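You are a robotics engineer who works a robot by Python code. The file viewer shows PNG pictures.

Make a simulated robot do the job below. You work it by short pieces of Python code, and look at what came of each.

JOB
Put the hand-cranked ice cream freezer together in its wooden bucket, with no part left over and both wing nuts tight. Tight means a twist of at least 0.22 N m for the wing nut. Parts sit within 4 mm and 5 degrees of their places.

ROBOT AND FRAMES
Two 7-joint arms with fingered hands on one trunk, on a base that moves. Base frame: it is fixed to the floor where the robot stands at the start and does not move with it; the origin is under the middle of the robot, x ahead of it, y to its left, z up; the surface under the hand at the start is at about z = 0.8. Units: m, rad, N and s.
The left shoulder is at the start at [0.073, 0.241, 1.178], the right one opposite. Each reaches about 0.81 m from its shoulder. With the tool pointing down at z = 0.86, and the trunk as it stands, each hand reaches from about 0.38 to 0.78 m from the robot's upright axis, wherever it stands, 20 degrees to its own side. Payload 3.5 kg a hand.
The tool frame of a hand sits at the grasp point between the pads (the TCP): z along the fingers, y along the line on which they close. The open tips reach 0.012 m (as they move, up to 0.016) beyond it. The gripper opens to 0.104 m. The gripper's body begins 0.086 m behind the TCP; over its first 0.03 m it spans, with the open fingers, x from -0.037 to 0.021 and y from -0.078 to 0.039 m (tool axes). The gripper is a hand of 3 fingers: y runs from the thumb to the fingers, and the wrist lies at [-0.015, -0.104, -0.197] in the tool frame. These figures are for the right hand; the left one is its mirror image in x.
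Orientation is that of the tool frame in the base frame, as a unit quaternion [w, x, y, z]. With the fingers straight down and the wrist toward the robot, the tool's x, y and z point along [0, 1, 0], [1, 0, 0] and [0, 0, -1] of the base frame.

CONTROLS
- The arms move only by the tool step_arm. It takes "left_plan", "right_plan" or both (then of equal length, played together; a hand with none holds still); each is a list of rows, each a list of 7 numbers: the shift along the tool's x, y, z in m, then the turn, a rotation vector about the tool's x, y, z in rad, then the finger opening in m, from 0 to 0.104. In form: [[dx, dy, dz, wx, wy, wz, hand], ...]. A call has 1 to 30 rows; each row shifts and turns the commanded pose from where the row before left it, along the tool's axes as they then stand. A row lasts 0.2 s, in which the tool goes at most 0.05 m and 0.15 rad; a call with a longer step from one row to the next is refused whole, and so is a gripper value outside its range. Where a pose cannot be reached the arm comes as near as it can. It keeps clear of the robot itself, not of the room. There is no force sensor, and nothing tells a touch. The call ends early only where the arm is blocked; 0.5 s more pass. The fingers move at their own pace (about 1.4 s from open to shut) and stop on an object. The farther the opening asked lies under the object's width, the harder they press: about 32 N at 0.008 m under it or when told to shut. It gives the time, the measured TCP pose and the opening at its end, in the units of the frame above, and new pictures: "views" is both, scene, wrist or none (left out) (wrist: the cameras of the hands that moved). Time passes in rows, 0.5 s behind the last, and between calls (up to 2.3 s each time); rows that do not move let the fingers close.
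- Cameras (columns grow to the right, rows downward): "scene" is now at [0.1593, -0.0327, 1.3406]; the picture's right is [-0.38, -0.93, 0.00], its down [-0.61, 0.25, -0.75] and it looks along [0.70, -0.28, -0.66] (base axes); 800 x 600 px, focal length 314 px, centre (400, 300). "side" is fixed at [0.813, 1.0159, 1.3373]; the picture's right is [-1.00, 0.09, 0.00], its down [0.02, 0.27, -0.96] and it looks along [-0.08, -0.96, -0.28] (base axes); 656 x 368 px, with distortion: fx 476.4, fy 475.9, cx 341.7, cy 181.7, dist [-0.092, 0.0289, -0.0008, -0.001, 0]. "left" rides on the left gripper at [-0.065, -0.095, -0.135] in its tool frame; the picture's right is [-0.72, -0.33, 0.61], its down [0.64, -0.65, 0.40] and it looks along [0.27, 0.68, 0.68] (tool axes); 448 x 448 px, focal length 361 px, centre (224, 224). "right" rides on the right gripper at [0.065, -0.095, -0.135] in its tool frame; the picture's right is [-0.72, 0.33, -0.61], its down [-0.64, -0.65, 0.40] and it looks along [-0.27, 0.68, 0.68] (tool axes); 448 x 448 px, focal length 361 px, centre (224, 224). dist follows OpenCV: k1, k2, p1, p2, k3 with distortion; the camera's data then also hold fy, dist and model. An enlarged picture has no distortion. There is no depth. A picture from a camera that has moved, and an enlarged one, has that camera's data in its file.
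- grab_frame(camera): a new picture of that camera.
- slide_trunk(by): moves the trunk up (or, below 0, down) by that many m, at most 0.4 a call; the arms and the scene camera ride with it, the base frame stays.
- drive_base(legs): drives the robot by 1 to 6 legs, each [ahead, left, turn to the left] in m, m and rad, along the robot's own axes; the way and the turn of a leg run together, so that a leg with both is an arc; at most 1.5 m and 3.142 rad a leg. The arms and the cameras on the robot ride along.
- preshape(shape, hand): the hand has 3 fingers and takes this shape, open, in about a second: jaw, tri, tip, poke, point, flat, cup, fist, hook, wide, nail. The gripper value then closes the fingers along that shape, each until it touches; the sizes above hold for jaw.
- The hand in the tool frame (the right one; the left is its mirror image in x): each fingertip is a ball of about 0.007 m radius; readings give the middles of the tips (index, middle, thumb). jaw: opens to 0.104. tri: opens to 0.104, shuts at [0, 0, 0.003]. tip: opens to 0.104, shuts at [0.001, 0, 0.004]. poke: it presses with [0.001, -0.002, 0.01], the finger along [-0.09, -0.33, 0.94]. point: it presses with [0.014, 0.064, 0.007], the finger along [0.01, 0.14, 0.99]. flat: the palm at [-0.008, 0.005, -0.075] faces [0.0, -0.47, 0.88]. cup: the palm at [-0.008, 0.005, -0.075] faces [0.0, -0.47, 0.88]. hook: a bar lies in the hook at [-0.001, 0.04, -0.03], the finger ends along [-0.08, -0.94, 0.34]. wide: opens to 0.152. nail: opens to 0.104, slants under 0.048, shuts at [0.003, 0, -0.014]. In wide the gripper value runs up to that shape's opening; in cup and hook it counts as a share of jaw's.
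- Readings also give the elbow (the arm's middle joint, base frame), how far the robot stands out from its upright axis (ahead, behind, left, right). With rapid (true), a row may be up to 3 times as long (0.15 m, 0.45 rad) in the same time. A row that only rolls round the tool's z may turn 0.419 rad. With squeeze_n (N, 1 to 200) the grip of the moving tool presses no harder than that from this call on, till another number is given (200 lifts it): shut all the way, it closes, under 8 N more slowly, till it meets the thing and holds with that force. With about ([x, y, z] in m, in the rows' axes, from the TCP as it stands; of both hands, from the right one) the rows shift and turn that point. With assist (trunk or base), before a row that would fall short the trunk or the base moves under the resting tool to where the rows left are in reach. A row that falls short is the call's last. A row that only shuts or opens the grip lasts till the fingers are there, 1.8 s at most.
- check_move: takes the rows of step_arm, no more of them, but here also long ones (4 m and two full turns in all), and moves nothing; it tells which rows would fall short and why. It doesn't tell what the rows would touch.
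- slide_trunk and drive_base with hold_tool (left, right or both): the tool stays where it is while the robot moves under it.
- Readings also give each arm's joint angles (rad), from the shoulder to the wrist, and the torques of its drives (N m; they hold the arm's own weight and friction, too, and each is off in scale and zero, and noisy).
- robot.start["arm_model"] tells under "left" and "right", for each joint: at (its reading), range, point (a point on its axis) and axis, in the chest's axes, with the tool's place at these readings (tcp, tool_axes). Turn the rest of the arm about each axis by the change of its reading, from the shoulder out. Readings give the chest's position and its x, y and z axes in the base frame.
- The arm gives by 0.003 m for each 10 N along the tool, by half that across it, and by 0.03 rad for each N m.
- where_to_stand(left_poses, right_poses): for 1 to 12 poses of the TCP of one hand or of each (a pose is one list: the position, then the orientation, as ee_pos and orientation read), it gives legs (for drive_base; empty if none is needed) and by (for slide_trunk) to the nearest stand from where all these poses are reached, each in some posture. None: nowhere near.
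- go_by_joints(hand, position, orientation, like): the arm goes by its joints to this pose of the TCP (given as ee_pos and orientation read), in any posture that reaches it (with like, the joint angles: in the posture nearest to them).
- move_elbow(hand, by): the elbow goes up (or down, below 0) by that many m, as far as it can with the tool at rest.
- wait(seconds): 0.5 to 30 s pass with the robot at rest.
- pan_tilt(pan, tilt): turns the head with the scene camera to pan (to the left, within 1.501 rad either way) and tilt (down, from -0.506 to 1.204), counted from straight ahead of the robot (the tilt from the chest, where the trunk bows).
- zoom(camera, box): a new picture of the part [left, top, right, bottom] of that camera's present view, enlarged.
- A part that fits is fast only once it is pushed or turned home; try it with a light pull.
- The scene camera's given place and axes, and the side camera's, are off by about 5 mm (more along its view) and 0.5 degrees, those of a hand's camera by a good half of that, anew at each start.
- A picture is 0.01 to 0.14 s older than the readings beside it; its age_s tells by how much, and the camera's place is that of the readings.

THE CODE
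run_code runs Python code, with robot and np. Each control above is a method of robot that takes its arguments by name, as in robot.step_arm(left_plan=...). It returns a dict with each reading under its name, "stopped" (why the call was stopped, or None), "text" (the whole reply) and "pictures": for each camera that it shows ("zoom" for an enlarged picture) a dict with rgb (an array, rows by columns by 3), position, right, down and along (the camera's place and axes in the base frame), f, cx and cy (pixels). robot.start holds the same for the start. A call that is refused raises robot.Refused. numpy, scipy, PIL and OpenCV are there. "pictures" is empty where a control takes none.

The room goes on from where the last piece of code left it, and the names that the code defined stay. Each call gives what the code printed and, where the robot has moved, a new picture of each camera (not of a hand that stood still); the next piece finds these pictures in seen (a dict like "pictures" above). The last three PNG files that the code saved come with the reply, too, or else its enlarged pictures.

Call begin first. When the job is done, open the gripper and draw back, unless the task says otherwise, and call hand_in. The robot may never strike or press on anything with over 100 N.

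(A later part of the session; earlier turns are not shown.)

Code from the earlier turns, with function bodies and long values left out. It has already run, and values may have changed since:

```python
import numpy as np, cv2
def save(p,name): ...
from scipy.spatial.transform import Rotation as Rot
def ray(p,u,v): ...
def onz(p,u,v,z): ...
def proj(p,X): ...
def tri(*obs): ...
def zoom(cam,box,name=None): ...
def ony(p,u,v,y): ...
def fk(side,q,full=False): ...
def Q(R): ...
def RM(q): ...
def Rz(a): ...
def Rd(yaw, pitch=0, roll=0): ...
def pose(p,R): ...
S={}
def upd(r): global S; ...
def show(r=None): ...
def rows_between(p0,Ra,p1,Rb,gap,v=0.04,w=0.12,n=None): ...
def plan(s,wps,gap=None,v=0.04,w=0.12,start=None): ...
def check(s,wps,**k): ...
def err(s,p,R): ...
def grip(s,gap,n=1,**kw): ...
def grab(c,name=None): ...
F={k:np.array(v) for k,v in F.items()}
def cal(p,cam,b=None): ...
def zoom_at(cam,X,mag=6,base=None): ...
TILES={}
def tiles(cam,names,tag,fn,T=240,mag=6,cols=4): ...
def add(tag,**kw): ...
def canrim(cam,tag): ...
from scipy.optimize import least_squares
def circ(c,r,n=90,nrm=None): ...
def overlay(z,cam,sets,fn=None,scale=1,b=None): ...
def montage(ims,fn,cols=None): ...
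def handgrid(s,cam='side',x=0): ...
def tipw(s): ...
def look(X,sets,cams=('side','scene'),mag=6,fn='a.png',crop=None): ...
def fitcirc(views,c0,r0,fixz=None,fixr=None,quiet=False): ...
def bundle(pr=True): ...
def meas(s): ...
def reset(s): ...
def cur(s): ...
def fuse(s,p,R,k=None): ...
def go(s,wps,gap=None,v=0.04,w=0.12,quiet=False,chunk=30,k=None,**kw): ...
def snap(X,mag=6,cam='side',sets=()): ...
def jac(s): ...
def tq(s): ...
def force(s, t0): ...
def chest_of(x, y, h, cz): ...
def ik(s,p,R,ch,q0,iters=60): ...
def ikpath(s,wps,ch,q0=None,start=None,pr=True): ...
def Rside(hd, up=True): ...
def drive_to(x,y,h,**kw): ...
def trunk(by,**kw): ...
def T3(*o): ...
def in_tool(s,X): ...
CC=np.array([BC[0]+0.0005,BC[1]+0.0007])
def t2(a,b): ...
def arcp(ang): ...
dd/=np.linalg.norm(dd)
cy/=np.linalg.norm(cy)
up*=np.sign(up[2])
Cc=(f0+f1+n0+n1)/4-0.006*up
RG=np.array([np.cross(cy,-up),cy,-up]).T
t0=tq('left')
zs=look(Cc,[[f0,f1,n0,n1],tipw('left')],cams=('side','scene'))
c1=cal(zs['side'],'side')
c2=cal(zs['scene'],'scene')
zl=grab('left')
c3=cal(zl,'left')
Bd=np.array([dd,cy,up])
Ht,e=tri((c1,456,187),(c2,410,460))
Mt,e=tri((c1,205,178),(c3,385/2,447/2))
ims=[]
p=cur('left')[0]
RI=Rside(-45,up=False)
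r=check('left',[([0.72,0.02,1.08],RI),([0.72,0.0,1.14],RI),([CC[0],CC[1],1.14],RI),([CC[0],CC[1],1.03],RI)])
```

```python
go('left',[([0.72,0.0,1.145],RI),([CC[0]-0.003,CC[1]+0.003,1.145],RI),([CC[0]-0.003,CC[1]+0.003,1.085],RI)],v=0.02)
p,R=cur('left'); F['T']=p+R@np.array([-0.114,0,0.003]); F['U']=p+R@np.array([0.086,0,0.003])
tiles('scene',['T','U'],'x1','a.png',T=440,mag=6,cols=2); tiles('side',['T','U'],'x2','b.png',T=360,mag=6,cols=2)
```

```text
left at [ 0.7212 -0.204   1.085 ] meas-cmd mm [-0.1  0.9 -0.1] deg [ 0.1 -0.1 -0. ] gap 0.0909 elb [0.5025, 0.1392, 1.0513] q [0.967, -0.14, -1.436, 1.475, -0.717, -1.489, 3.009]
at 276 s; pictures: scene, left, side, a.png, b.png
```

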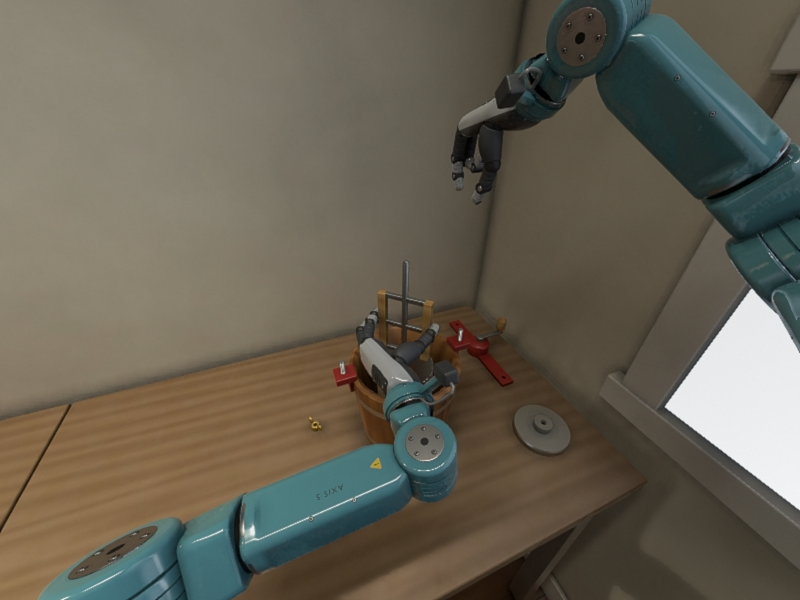

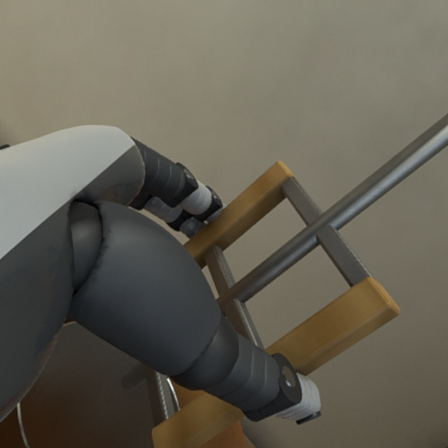

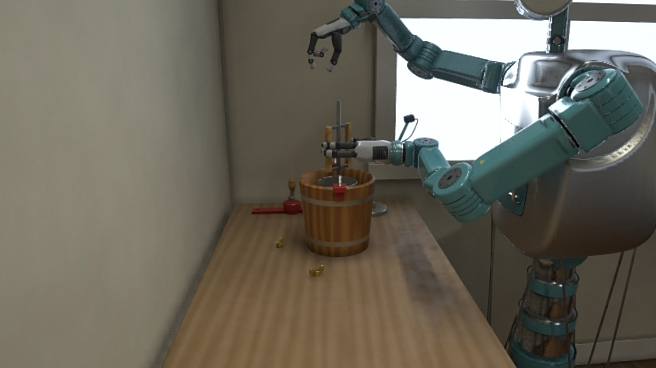

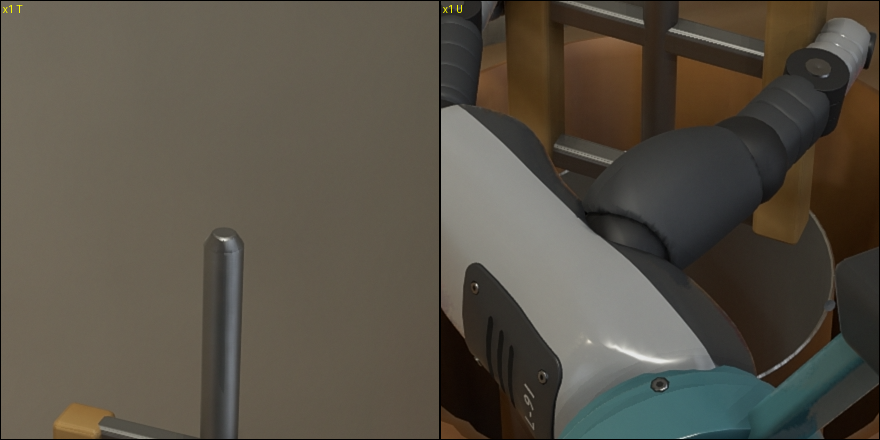

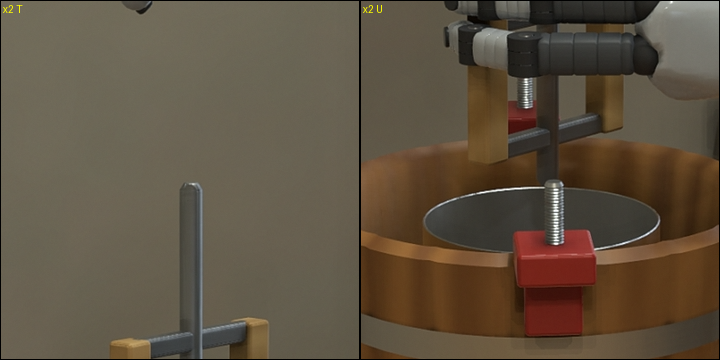

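```python
def ct(t,n): return cal(TILES[(t,n)],TILES[(t,n)]['cam'])
def fitline(obs,z0,z1,x0):
    def res(x):
        A_=np.array([x[0],x[1],z0]); B_=np.array([x[2],x[3],z1]); out=[]
        for q,u,v in obs:
            o,d=ray(q,u,v); n_=np.cross(d,B_-A_); out.append((A_-o)@n_/np.linalg.norm(n_)*1000)
        return np.array(out)
    o=least_squares(res,list(x0)*2,x_scale=0.001); print('line res mm',np.round(o.fun,2))
    return np.array([o.x[0],o.x[1],z0]),np.array([o.x[2],o.x[3],z1])
Tt,e=T3(('x1','T',224,233),('x2','T',191,185)); print(Tt,e)
Ub,Tb=fitline([(ct('x1','T'),223.5,260),(ct('x1','T'),219,420),(ct('x1','U'),659.5,60),(ct('x1','U'),658,125),(ct('x2','T'),191,200),(ct('x2','T'),192,320),(ct('x2','U'),548,100),(ct('x2','U'),547.5,170)],Tt[2]-0.2,Tt[2],CC)
print(Ub,Tb)
cf=fitcirc([(TILES[('x2','U')],'side',[(423,222),(660,221),(540,188),(470,246),(620,243)]),(TILES[('x1','U')],'scene',[(835,280),(792,357),(812,213),(565,173)])],[CC[0],CC[1],0.98],0.0525,fixr=0.0527)
def box(c,Rb,h):
    P=[]
    for ax in range(3):
        o=[i for i in range(3) if i!=ax]
        for s1 in (-1,1):
            for s2 in (-1,1):
                for t in np.linspace(-1,1,max(3,int(h[ax]*2/0.002))):
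                    v=np.zeros(3); v[ax]=t*h[ax]; v[o[0]]=s1*h[o[0]]; v[o[1]]=s2*h[o[1]]; P.append(c+Rb@v)
    return np.array(P)
def dasher_pts(U_,T_,yv):
    z=(T_-U_)/np.linalg.norm(T_-U_); y=yv-z*(yv@z); y/=np.linalg.norm(y); Rb=np.array([np.cross(y,z),y,z]).T
    return np.vstack([box(U_+Rb@np.array([0,s*0.0398,0.0775]),Rb,[0.006,0.006,0.0595]) for s in (1,-1)])
zs=look([CC[0],CC[1],1.03],[dasher_pts(Ub,Tb,R[:,1]),circ(cf[:3],0.0527)],cams=('side','scene'))
```

```text
[ 0.7187 -0.2053  1.1972] [0.0004, 0.0004]
line res mm [-0.05  0.08  0.01 -0.03  0.22 -0.29 -0.05  0.12]
[ 0.7203 -0.2032  0.9972] [ 0.7183 -0.205   1.1972]
circle [ 0.7225 -0.2076  0.9805  0.0527] rms px 0.98
at 276 s; pictures: a.png
```

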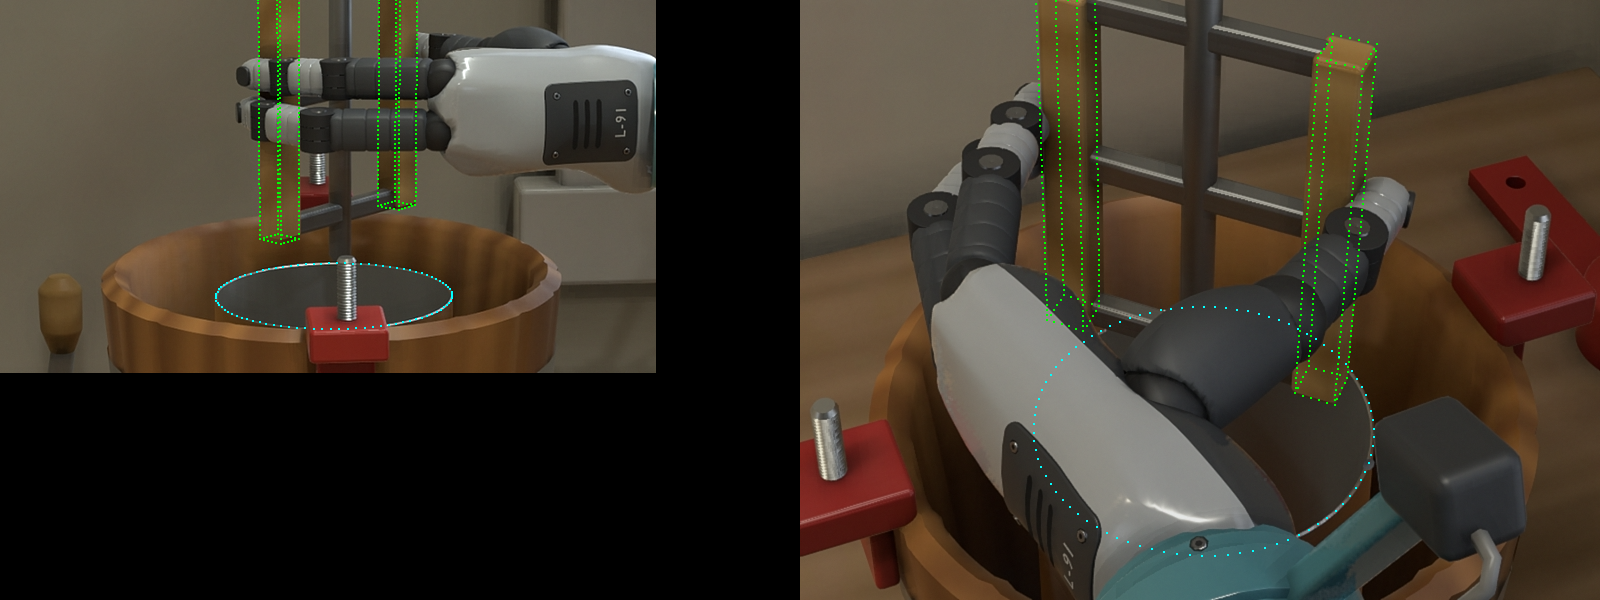

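```python
p,R=cur('left'); dlt=np.array([cf[0]-0.7201,cf[1]+0.2034,0])
go('left',[(p+dlt,RI),(p+dlt-[0,0,0.030],RI)],v=0.008)
sh=dlt-np.array([0,0,0.030]); Ub2,Tb2=Ub+sh,Tb+sh
zs=look([CC[0],CC[1],1.0],[dasher_pts(Ub2,Tb2,R[:,1]),circ(cf[:3],0.0527)],cams=('side','scene'))
save(zs['side'],'b.png')
```

```text
left at [ 0.7236 -0.2081  1.0548] meas-cmd mm [ 0.5  0.4 -0.7] deg [ 0.2 -0.2 -0. ] gap 0.0909 elb [0.4767, 0.1344, 1.028] q [0.84, -0.169, -1.36, 1.377, -0.859, -1.372, 3.018]
at 277 s; pictures: scene, left, side, a.png, b.png
```

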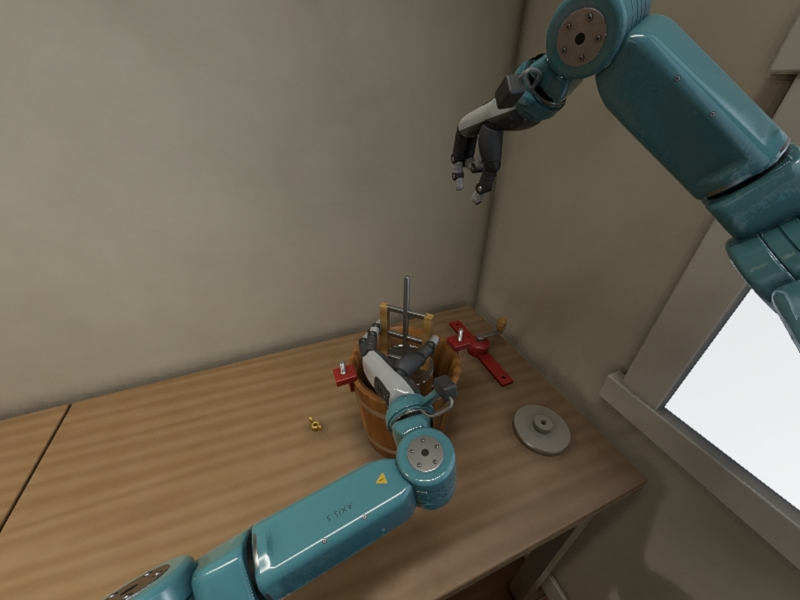

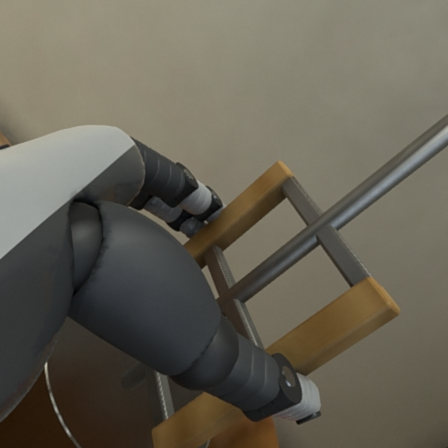

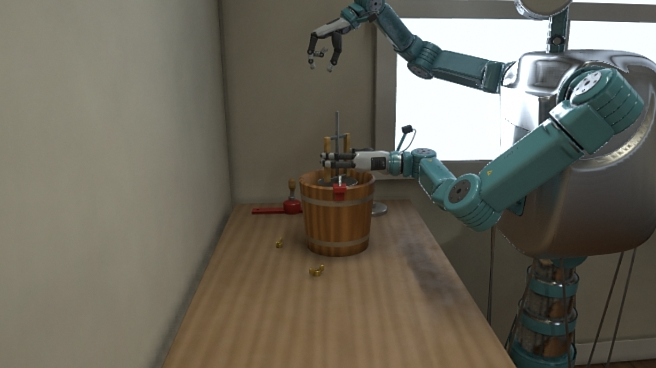

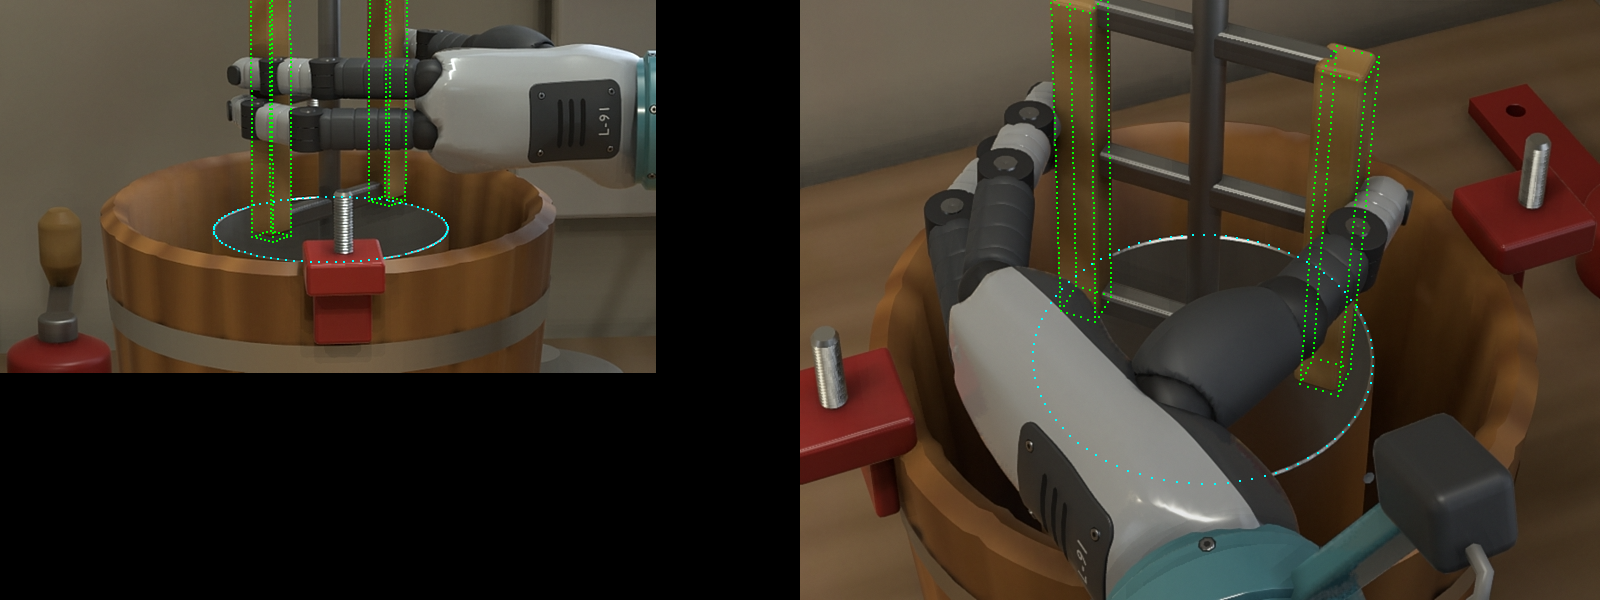

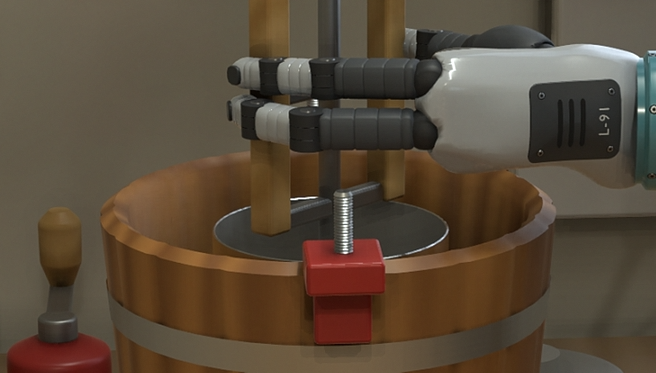

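```python
p,R=cur('left'); p=p+[-0.0005,-0.001,0]
go('left',[(p-[0,0,0.002],RI)],v=0.003,quiet=True); t0=tq('left')
for h in (0.006,0.010,0.014,0.019):
    go('left',[(p-[0,0,h],RI)],v=0.003,quiet=True,k=0); f=force('left',t0); print(h,S['left_ee_pos'],f,S['left_fingertips'],S['left_joint angles'][6])
    if f[2]>4.5: break
sh2=np.array([0,0,-h+0.002]); Ub3,Tb3=Ub2+sh2,Tb2+sh2
zs=look([CC[0],CC[1],1.0],[dasher_pts(Ub3,Tb3,R[:,1]),circ(cf[:3],0.0527)],cams=('side','scene'))
```

```text
0.006 [0.7243, -0.2094, 1.048] [ 0.5106 -0.7097  0.2107] [[-0.0034, 0.0516, 0.0043], [0.0105, 0.052, 0.0047], [0.001, -0.0509, 0.0038]] 3.011
0.01 [0.7239, -0.2082, 1.0447] [ 2.1413 -0.5987  0.2109] [[-0.0034, 0.0516, 0.0043], [0.0105, 0.052, 0.0047], [-0.0006, -0.0508, 0.0036]] 3.007
0.014 [0.7242, -0.2091, 1.0397] [ 0.6553  0.1391 -0.1271] [[-0.0061, 0.051, 0.0042], [0.0105, 0.052, 0.0047], [-0.001, -0.0513, 0.0036]] 3.011
0.019 [0.7233, -0.2106, 1.0358] [ 3.3923 -1.1532  0.1635] [[-0.0061, 0.051, 0.0042], [0.0105, 0.052, 0.0047], [-0.001, -0.0513, 0.0036]] 3.011
at 281 s; pictures: scene, left, side, a.png
```

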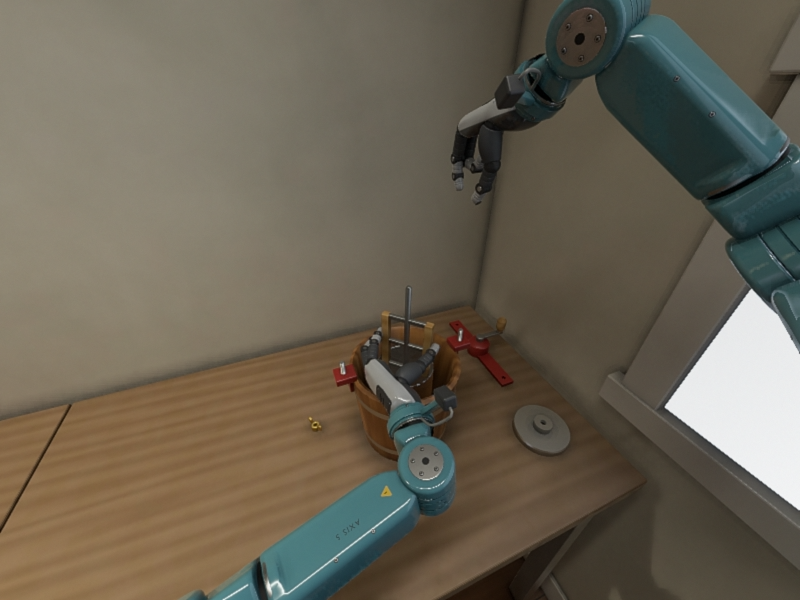

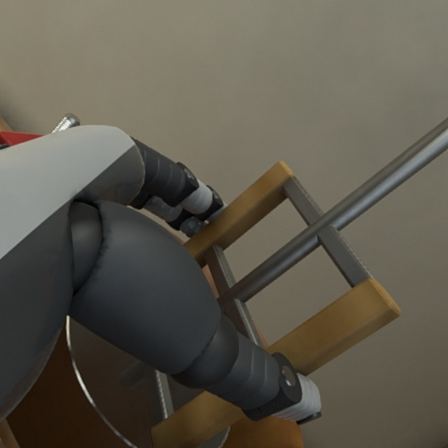

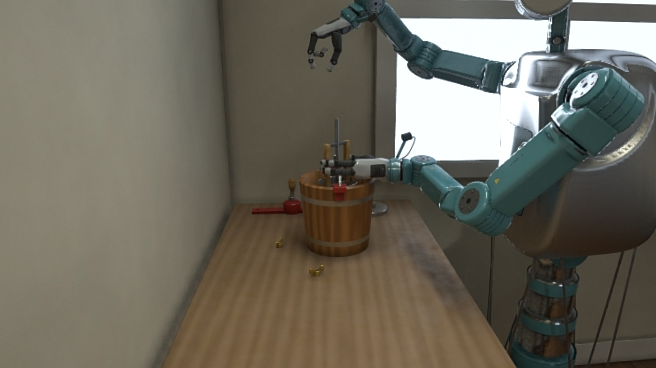

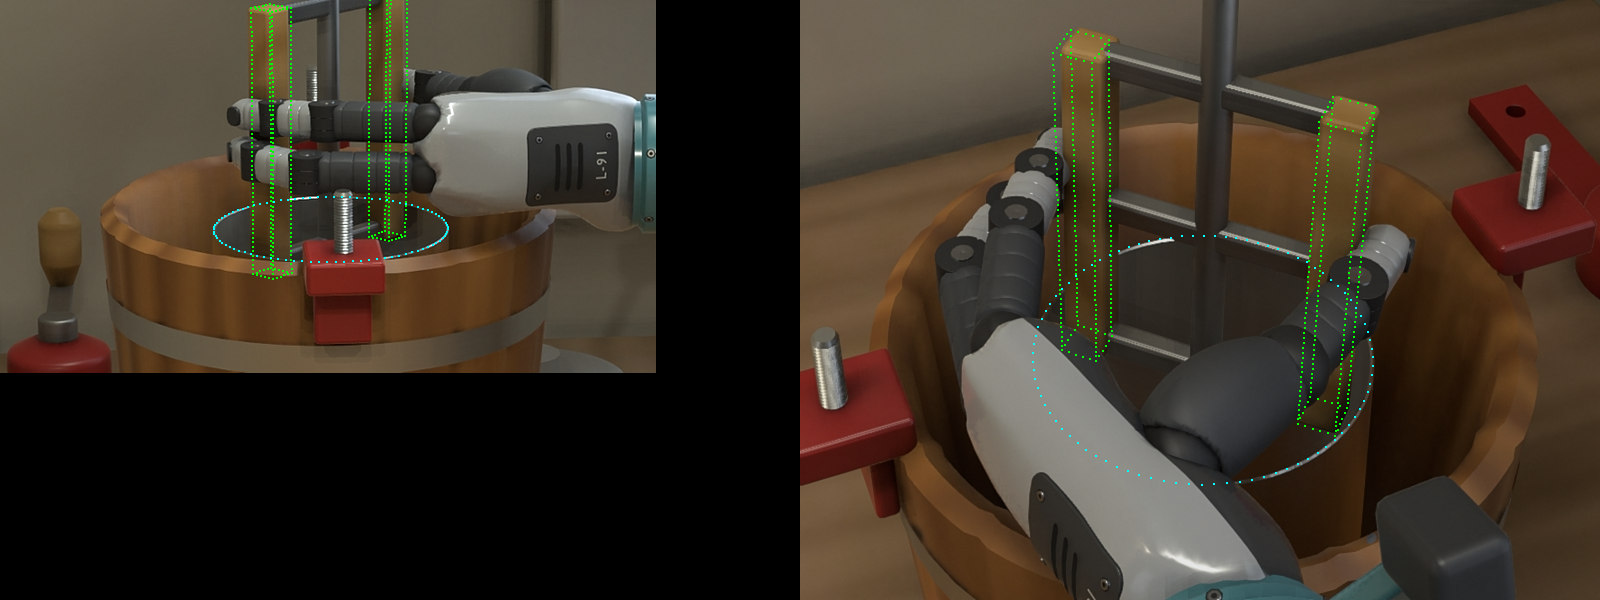

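```python
F['T']=Tb3+[0,-0.001,0]; RT=Rd(35)
go('right',[([0.73,-0.23,1.25],RT),(F['T']+[0,0,0.05],RT)],v=0.02,gap=0.03,squeeze_n=10,chunk=4)
tiles('scene',['T'],'x1','a.png',T=440,mag=6,cols=1); tiles('side',['T'],'x2','b.png',T=360,mag=6,cols=1)
```

```text
right at [ 0.7191 -0.2109  1.1994] meas-cmd mm [-3.  -1.3 -1.6] deg [-0.1 -0.1 -0.1] gap 0.0297 elb [0.458, -0.4416, 1.2574] q [1.684, 0.689, -1.056, 1.618, 1.477, -1.459, 0.19]
at 284 s; pictures: scene, right, side, a.png, b.png
```

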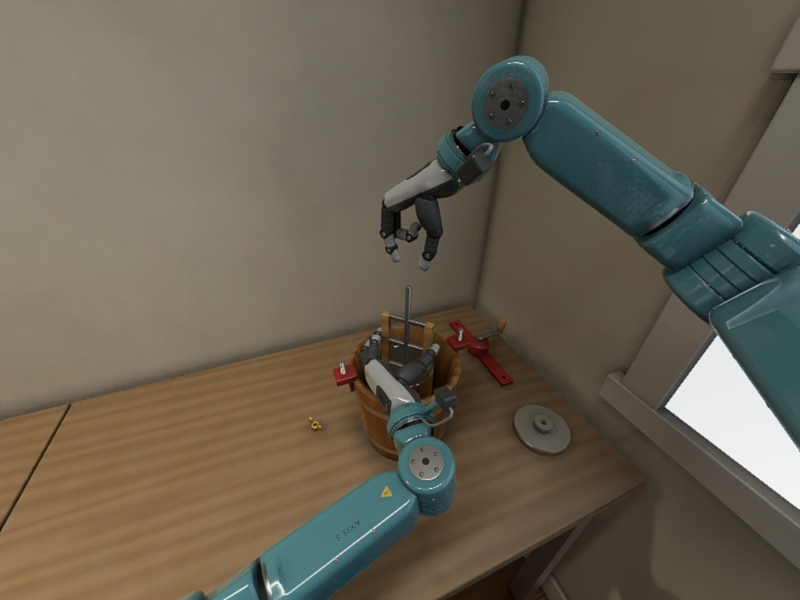

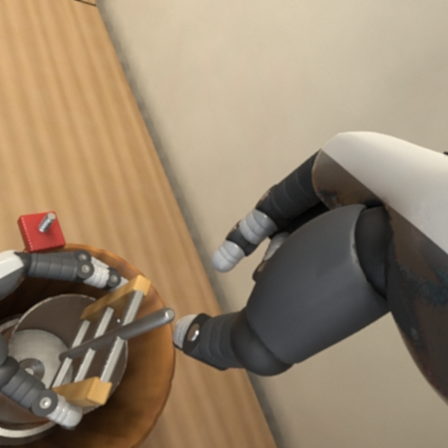

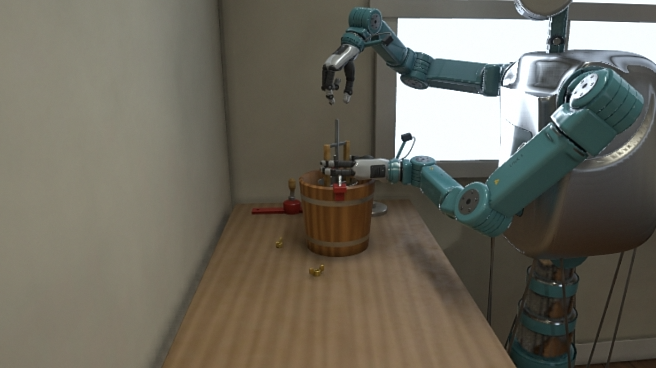

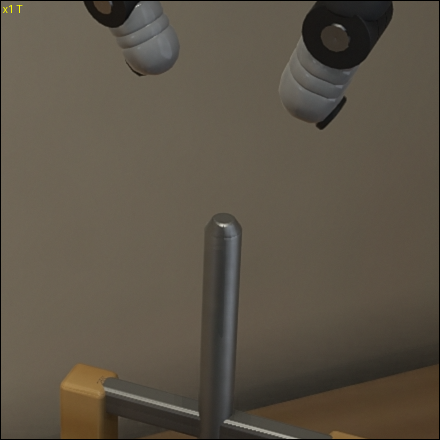

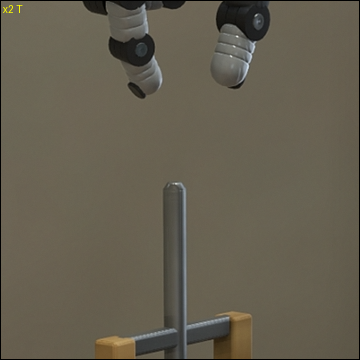

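```python
Tt,e=T3(('x1','T',223,219),('x2','T',175,184)); print(Tt,e)
It,e=T3(('x1','T',154,49),('x2','T',146,79)); print(It,e)
Ht,e=T3(('x1','T',307,96),('x2','T',229,70)); print(Ht,e)
p,R=cur('right'); M=(It+Ht)/2; print('mid-est',M-p)
PG=p+(Tt-[0,0,0.016]-M)
go('right',[(PG+[0,0,0.035],RT),(PG,RT)],v=0.01)
grip('right',0.02,n=3)
zs=look(Tt-[0,0,0.01],[[Tt],tipw('right')],cams=('side','scene'))
zr=zoom('right',[140,220,260,340],'b.png')
```

```text
[ 0.7229 -0.2122  1.1484] [0.0003, 0.0003]
[ 0.7357 -0.1982  1.1951] [0.0, 0.0]
[ 0.6981 -0.2224  1.1954] [0.0002, 0.0002]
mid-est [-0.0022  0.0005 -0.0042]
right at [ 0.725  -0.2132  1.1369] meas-cmd mm [-0.5 -1.2  0.8] deg [ 0.  0. -0.] gap 0.0297 elb [0.4526, -0.4517, 1.2231] q [1.55, 0.728, -1.08, 1.677, 1.401, -1.351, 0.18]
right gap 0.0196 tips [[-0.0003, 0.0157, 0.0046], [-0.0093, -0.004, -0.0473], [0.0004, -0.0181, 0.0039]] pos [0.7245, -0.214, 1.1375]
at 287 s; pictures: scene, right, side, a.png, b.png
```

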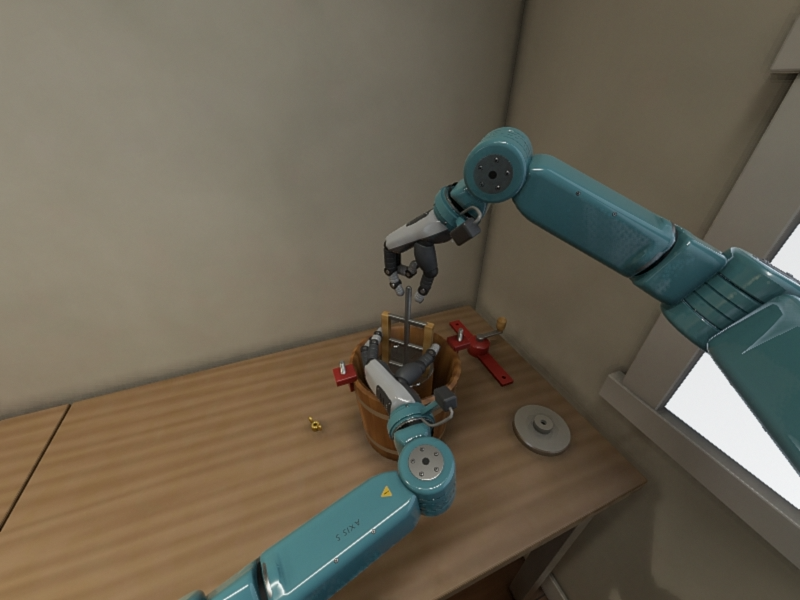

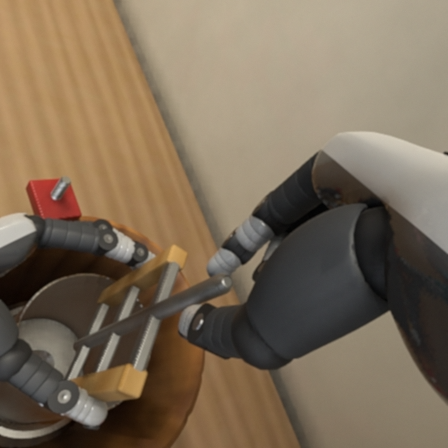

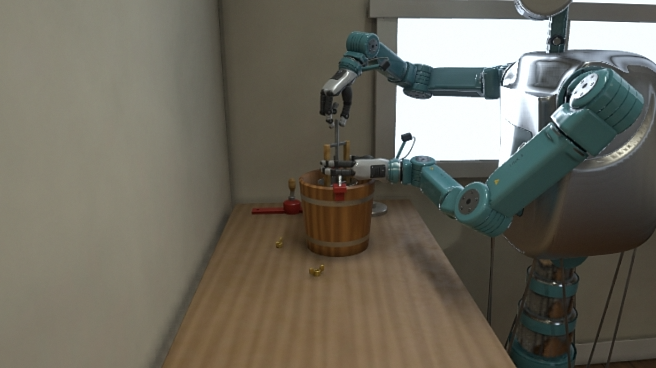

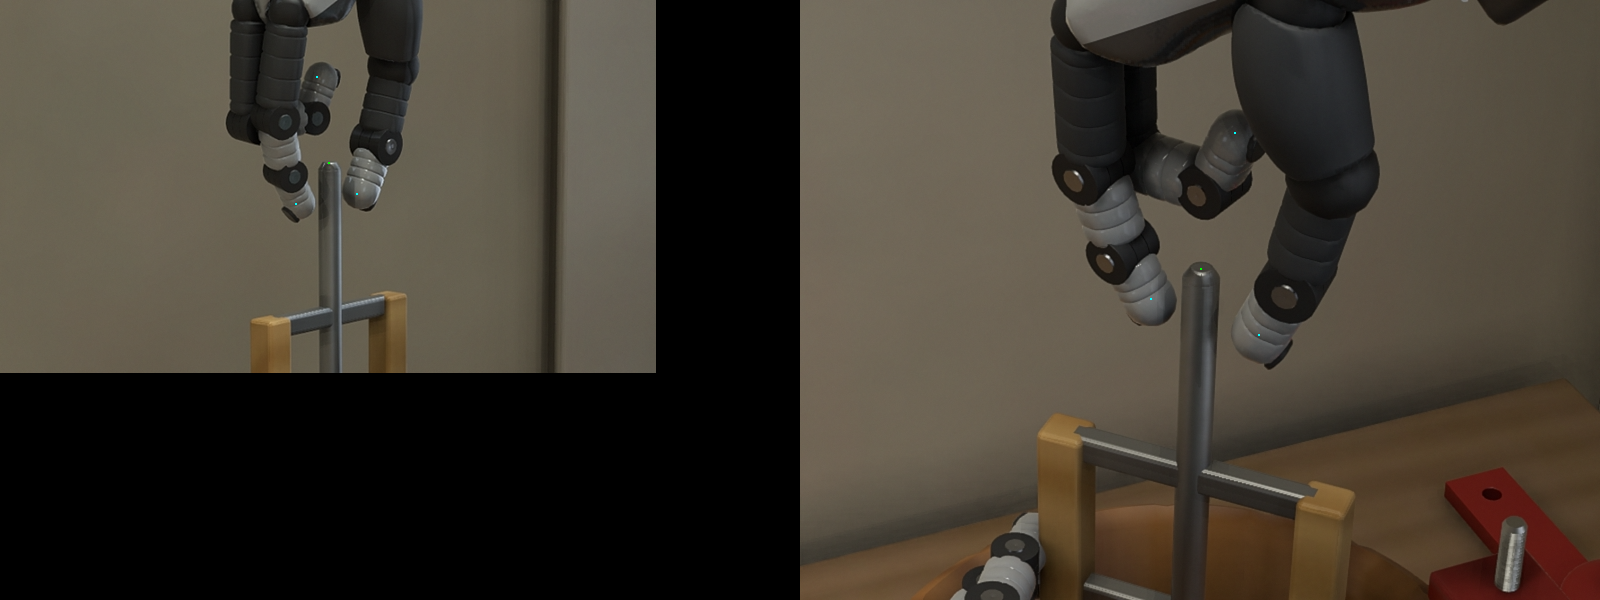

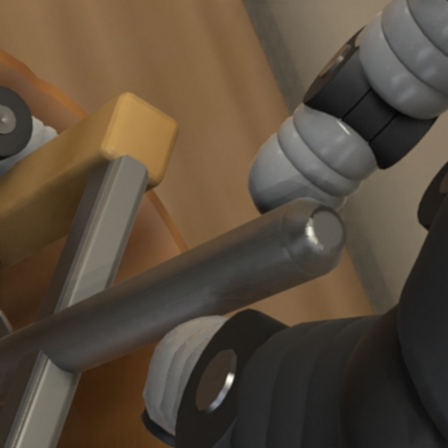

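```python
cz=cal(zr,'right'); c1=cal(zs['side'],'side'); c2=cal(zs['scene'],'scene')
Tt,e=tri((c1,329,164),(c2,401,269)); print('top',Tt,e)
It,e=tri((c1,300,205),(c2,351,300)); print('index',It,e)
Ht,e=tri((c1,360,192),(c2,459,336)); print('thumb',Ht,e)
dl=RT.T@(Tt-(It+Ht)/2); print(dl)
dl[2]=0
go('right',[(cur('right')[0]+RT@dl,RT)],v=0.004)
grip('right',0.0,n=5,squeeze_n=10)
zs=look(Tt-[0,0,0.01],[[Tt]],cams=('side','scene'))
zr=zoom('right',[140,220,260,340],'b.png')
```

```text
top [ 0.7232 -0.2123  1.1483] [0.0001, 0.0001]
index [ 0.7367 -0.2038  1.1324] [0.0005, 0.0005]
thumb [ 0.7087 -0.2226  1.1339] [0.0002, 0.0002]
[ 0.0005  0.0009 -0.0152]
right at [ 0.7252 -0.2122  1.137 ] meas-cmd mm [-0.7  0.   0.3] deg [ 0.  0. -0.] gap 0.0201 elb [0.4505, -0.448, 1.2243] q [1.55, 0.726, -1.08, 1.676, 1.4, -1.351, 0.18]
right gap 0.0062 tips [[0.0012, 0.0097, 0.0037], [-0.0085, -0.0038, -0.0561], [0.0009, -0.0105, 0.0028]] pos [0.7248, -0.2122, 1.1372]
at 290 s; pictures: scene, right, side, a.png, b.png
```

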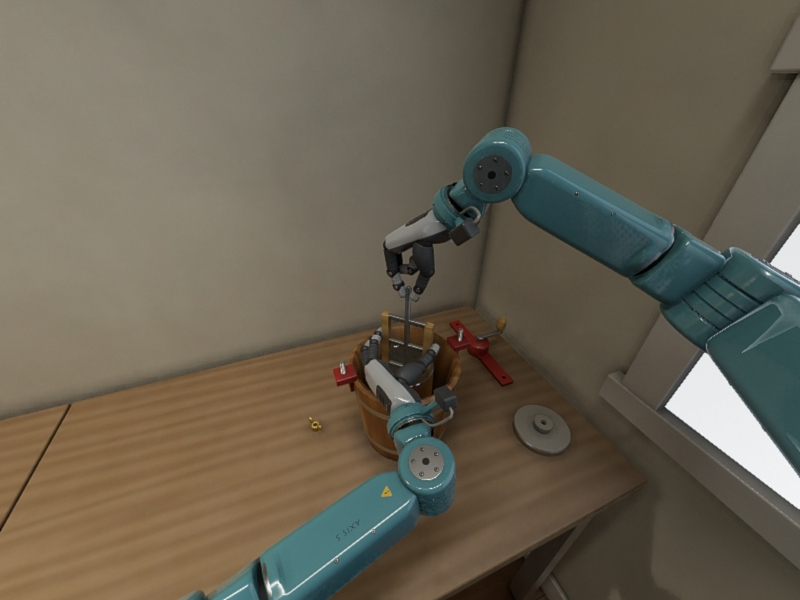

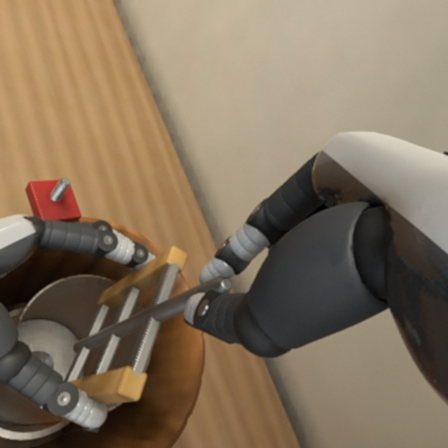

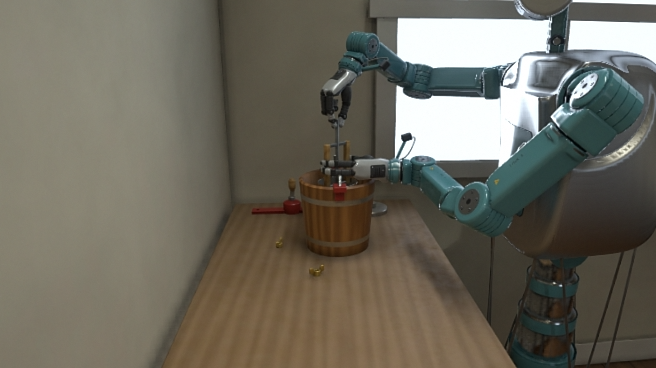

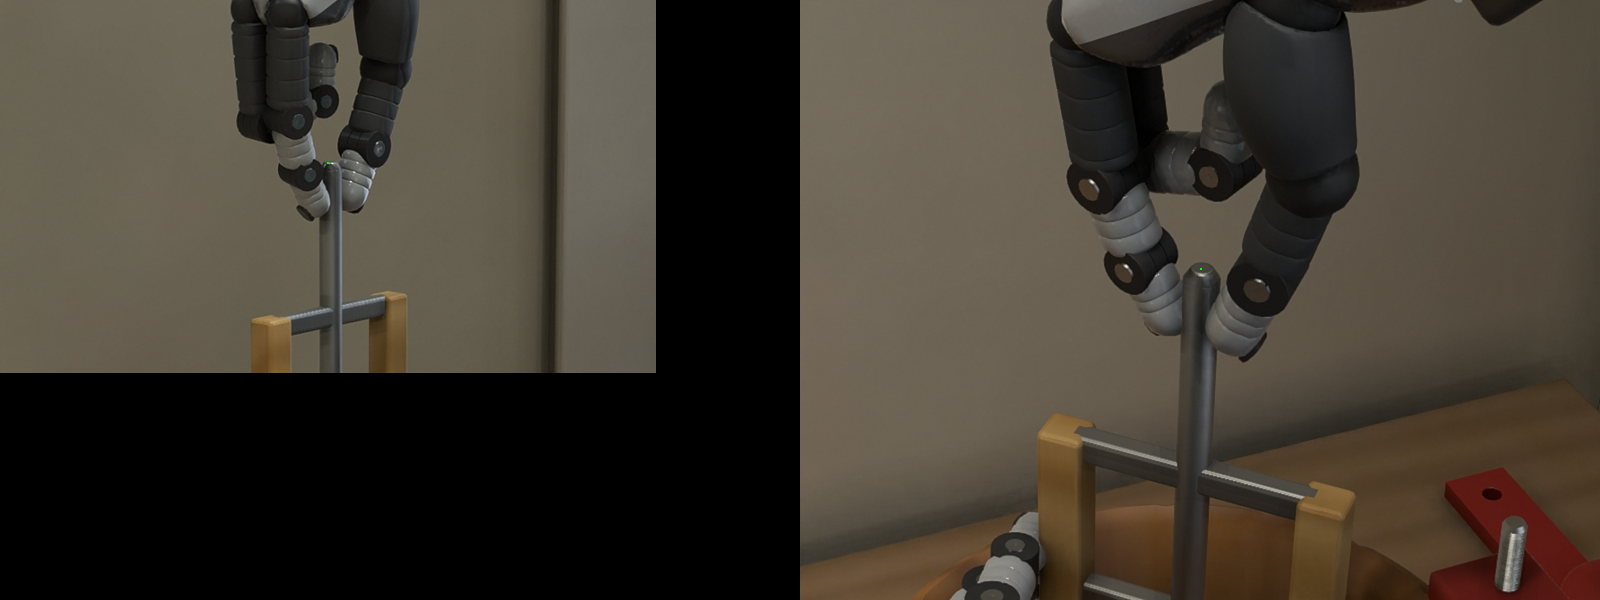

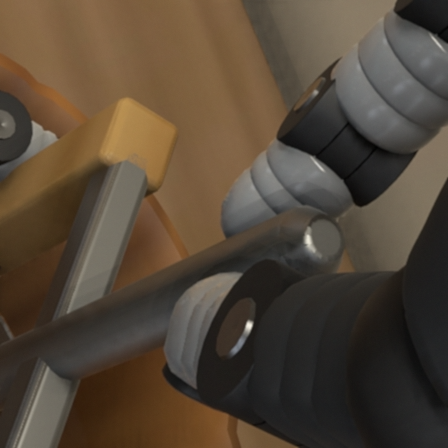

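```python
grip('left',0.104,n=3)
p,R=cur('right'); toC=np.array([cf[0]-Tt[0],cf[1]-Tt[1],0])
go('right',[(p+0.6*toC-[0,0,0.025],RT)],v=0.005)
pL,RL=cur('left')
go('left',[(pL-0.02*RL[:,2],RL),(pL-0.03*RL[:,2]+[0,0,0.028],RL)],v=0.008)
go('left',[(pL-0.11*RL[:,2]+[0,0,0.035],RL),(np.array([0.66,0.03,1.08]),RL)],v=0.02)
zs=look([CC[0],CC[1],1.04],[circ(cf[:3],0.0527)],cams=('side','scene'),mag=5)
zr=zoom('right',[0,200,248,448],'b.png')
```

```text
left gap 0.1037 tips [[-0.0061, 0.0584, 0.0035], [0.011, 0.059, 0.0041], [-0.0006, -0.0598, 0.0027]] pos [0.7239, -0.2095, 1.0347]
right at [ 0.725  -0.2096  1.1117] meas-cmd mm [ 0.9 -1.1 -1.5] deg [ 0.  0. -0.] gap 0.0062 elb [0.4485, -0.4497, 1.2093] q [1.497, 0.733, -1.096, 1.696, 1.36, -1.306, 0.187]
left at [ 0.7024 -0.1878  1.0639] meas-cmd mm [2.5 0.3 0.1] deg [ 0.2 -0.2 -0. ] gap 0.1037 elb [0.483, 0.1588, 1.027] q [0.852, -0.093, -1.415, 1.546, -0.822, -1.477, 2.983]
left at [0.6596 0.0299 1.0801] meas-cmd mm [-1.8 -0.5  0.5] deg [-0.2  0.2 -0.1] gap 0.1037 elb [0.4122, 0.366, 0.9951] q [0.496, 0.576, -1.171, 2.358, -0.883, -1.382, 2.806]
at 299 s; pictures: scene, right, left, side, a.png, b.png
```

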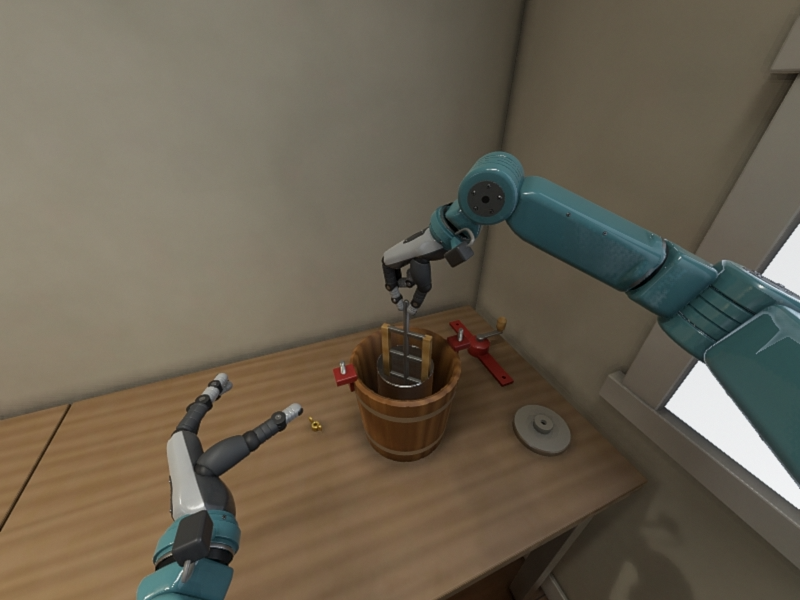

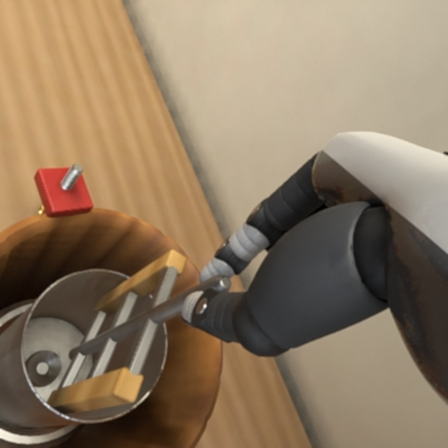

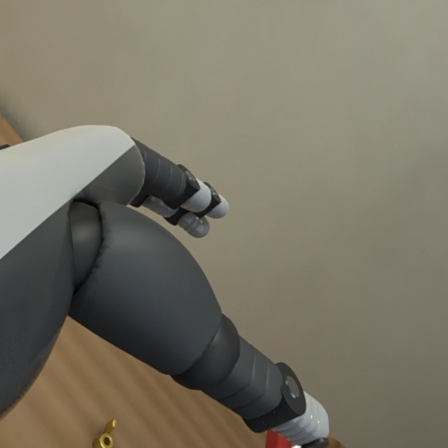

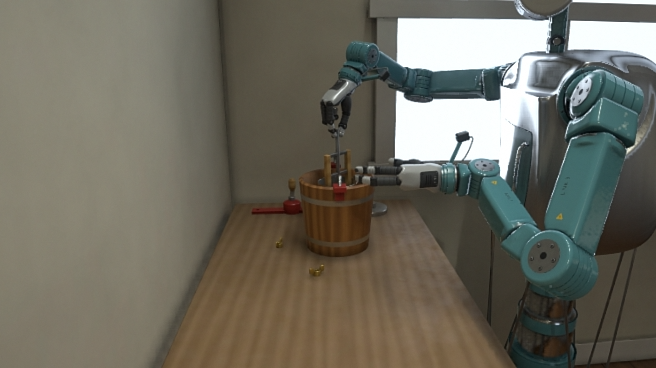

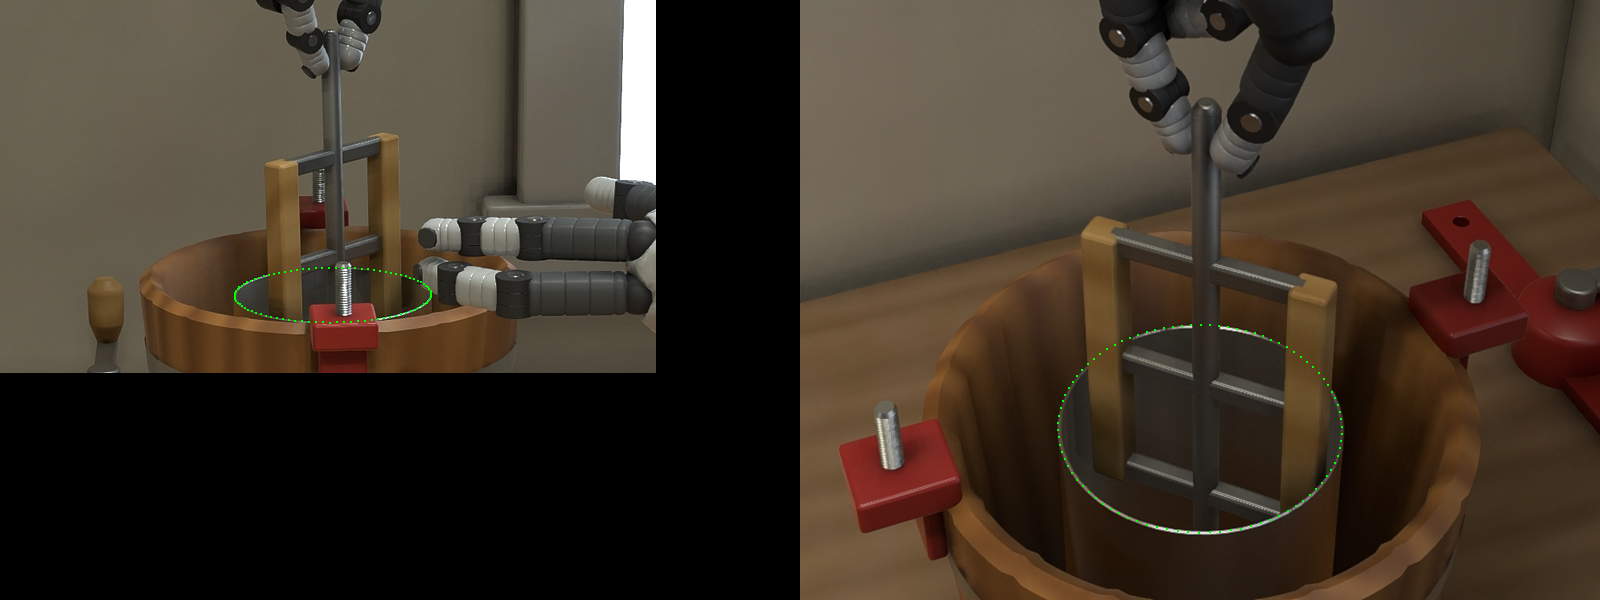

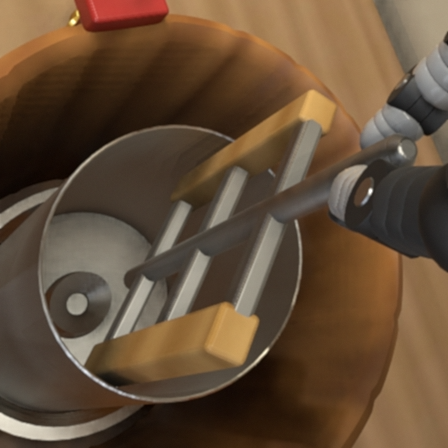

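```python
c1=cal(zs['side'],'side'); c2=cal(zs['scene'],'scene'); cz=cal(zr,'right')
Tt,e=tri((c1,331,32),(c2,406,104)); print(Tt,e)
Ub,Tb=fitline([(c1,332,90),(c1,335,230),(c2,406.5,200),(c2,407,350),(c2,406,515),(cz,132,278),(cz,403,151)],Tt[2]-0.2,Tt[2],CC); print(Ub,Tb)
p,R=cur('right'); d=(Tb-Ub)/0.2; rv=np.cross(d,[0,0,1]); print(np.degrees(rv))
RT2=Rot.from_rotvec(rv*0.7).as_matrix()@RT
p1=p+np.array([cf[0]-Tb[0]+0.001,cf[1]-Tb[1],0])
go('right',[(p1-[0,0,0.02],RT2),([p1[0],p1[1],1.035],RT2)],v=0.006)
zs=look([CC[0],CC[1],1.0],[circ(cf[:3],0.0527)],cams=('side','scene'),mag=6)
zr=zoom('right',[0,200,248,448],'b.png')
```

```text
[ 0.7227 -0.2083  1.1229] [0.0003, 0.0003]
line res mm [-0.24 -0.16  0.69  0.15  0.07 -0.25 -0.61]
[ 0.7201 -0.2095  0.9229] [ 0.7228 -0.2096  1.1229]
[-0.0244 -0.7894  0.    ]
right at [ 0.7258 -0.2074  1.035 ] meas-cmd mm [1.  1.2 0. ] deg [-0.2  0.1 -0. ] gap 0.0061 elb [0.4383, -0.4532, 1.1759] q [1.358, 0.757, -1.164, 1.735, 1.243, -1.148, 0.197]
at 302 s; pictures: scene, right, side, a.png, b.png
```

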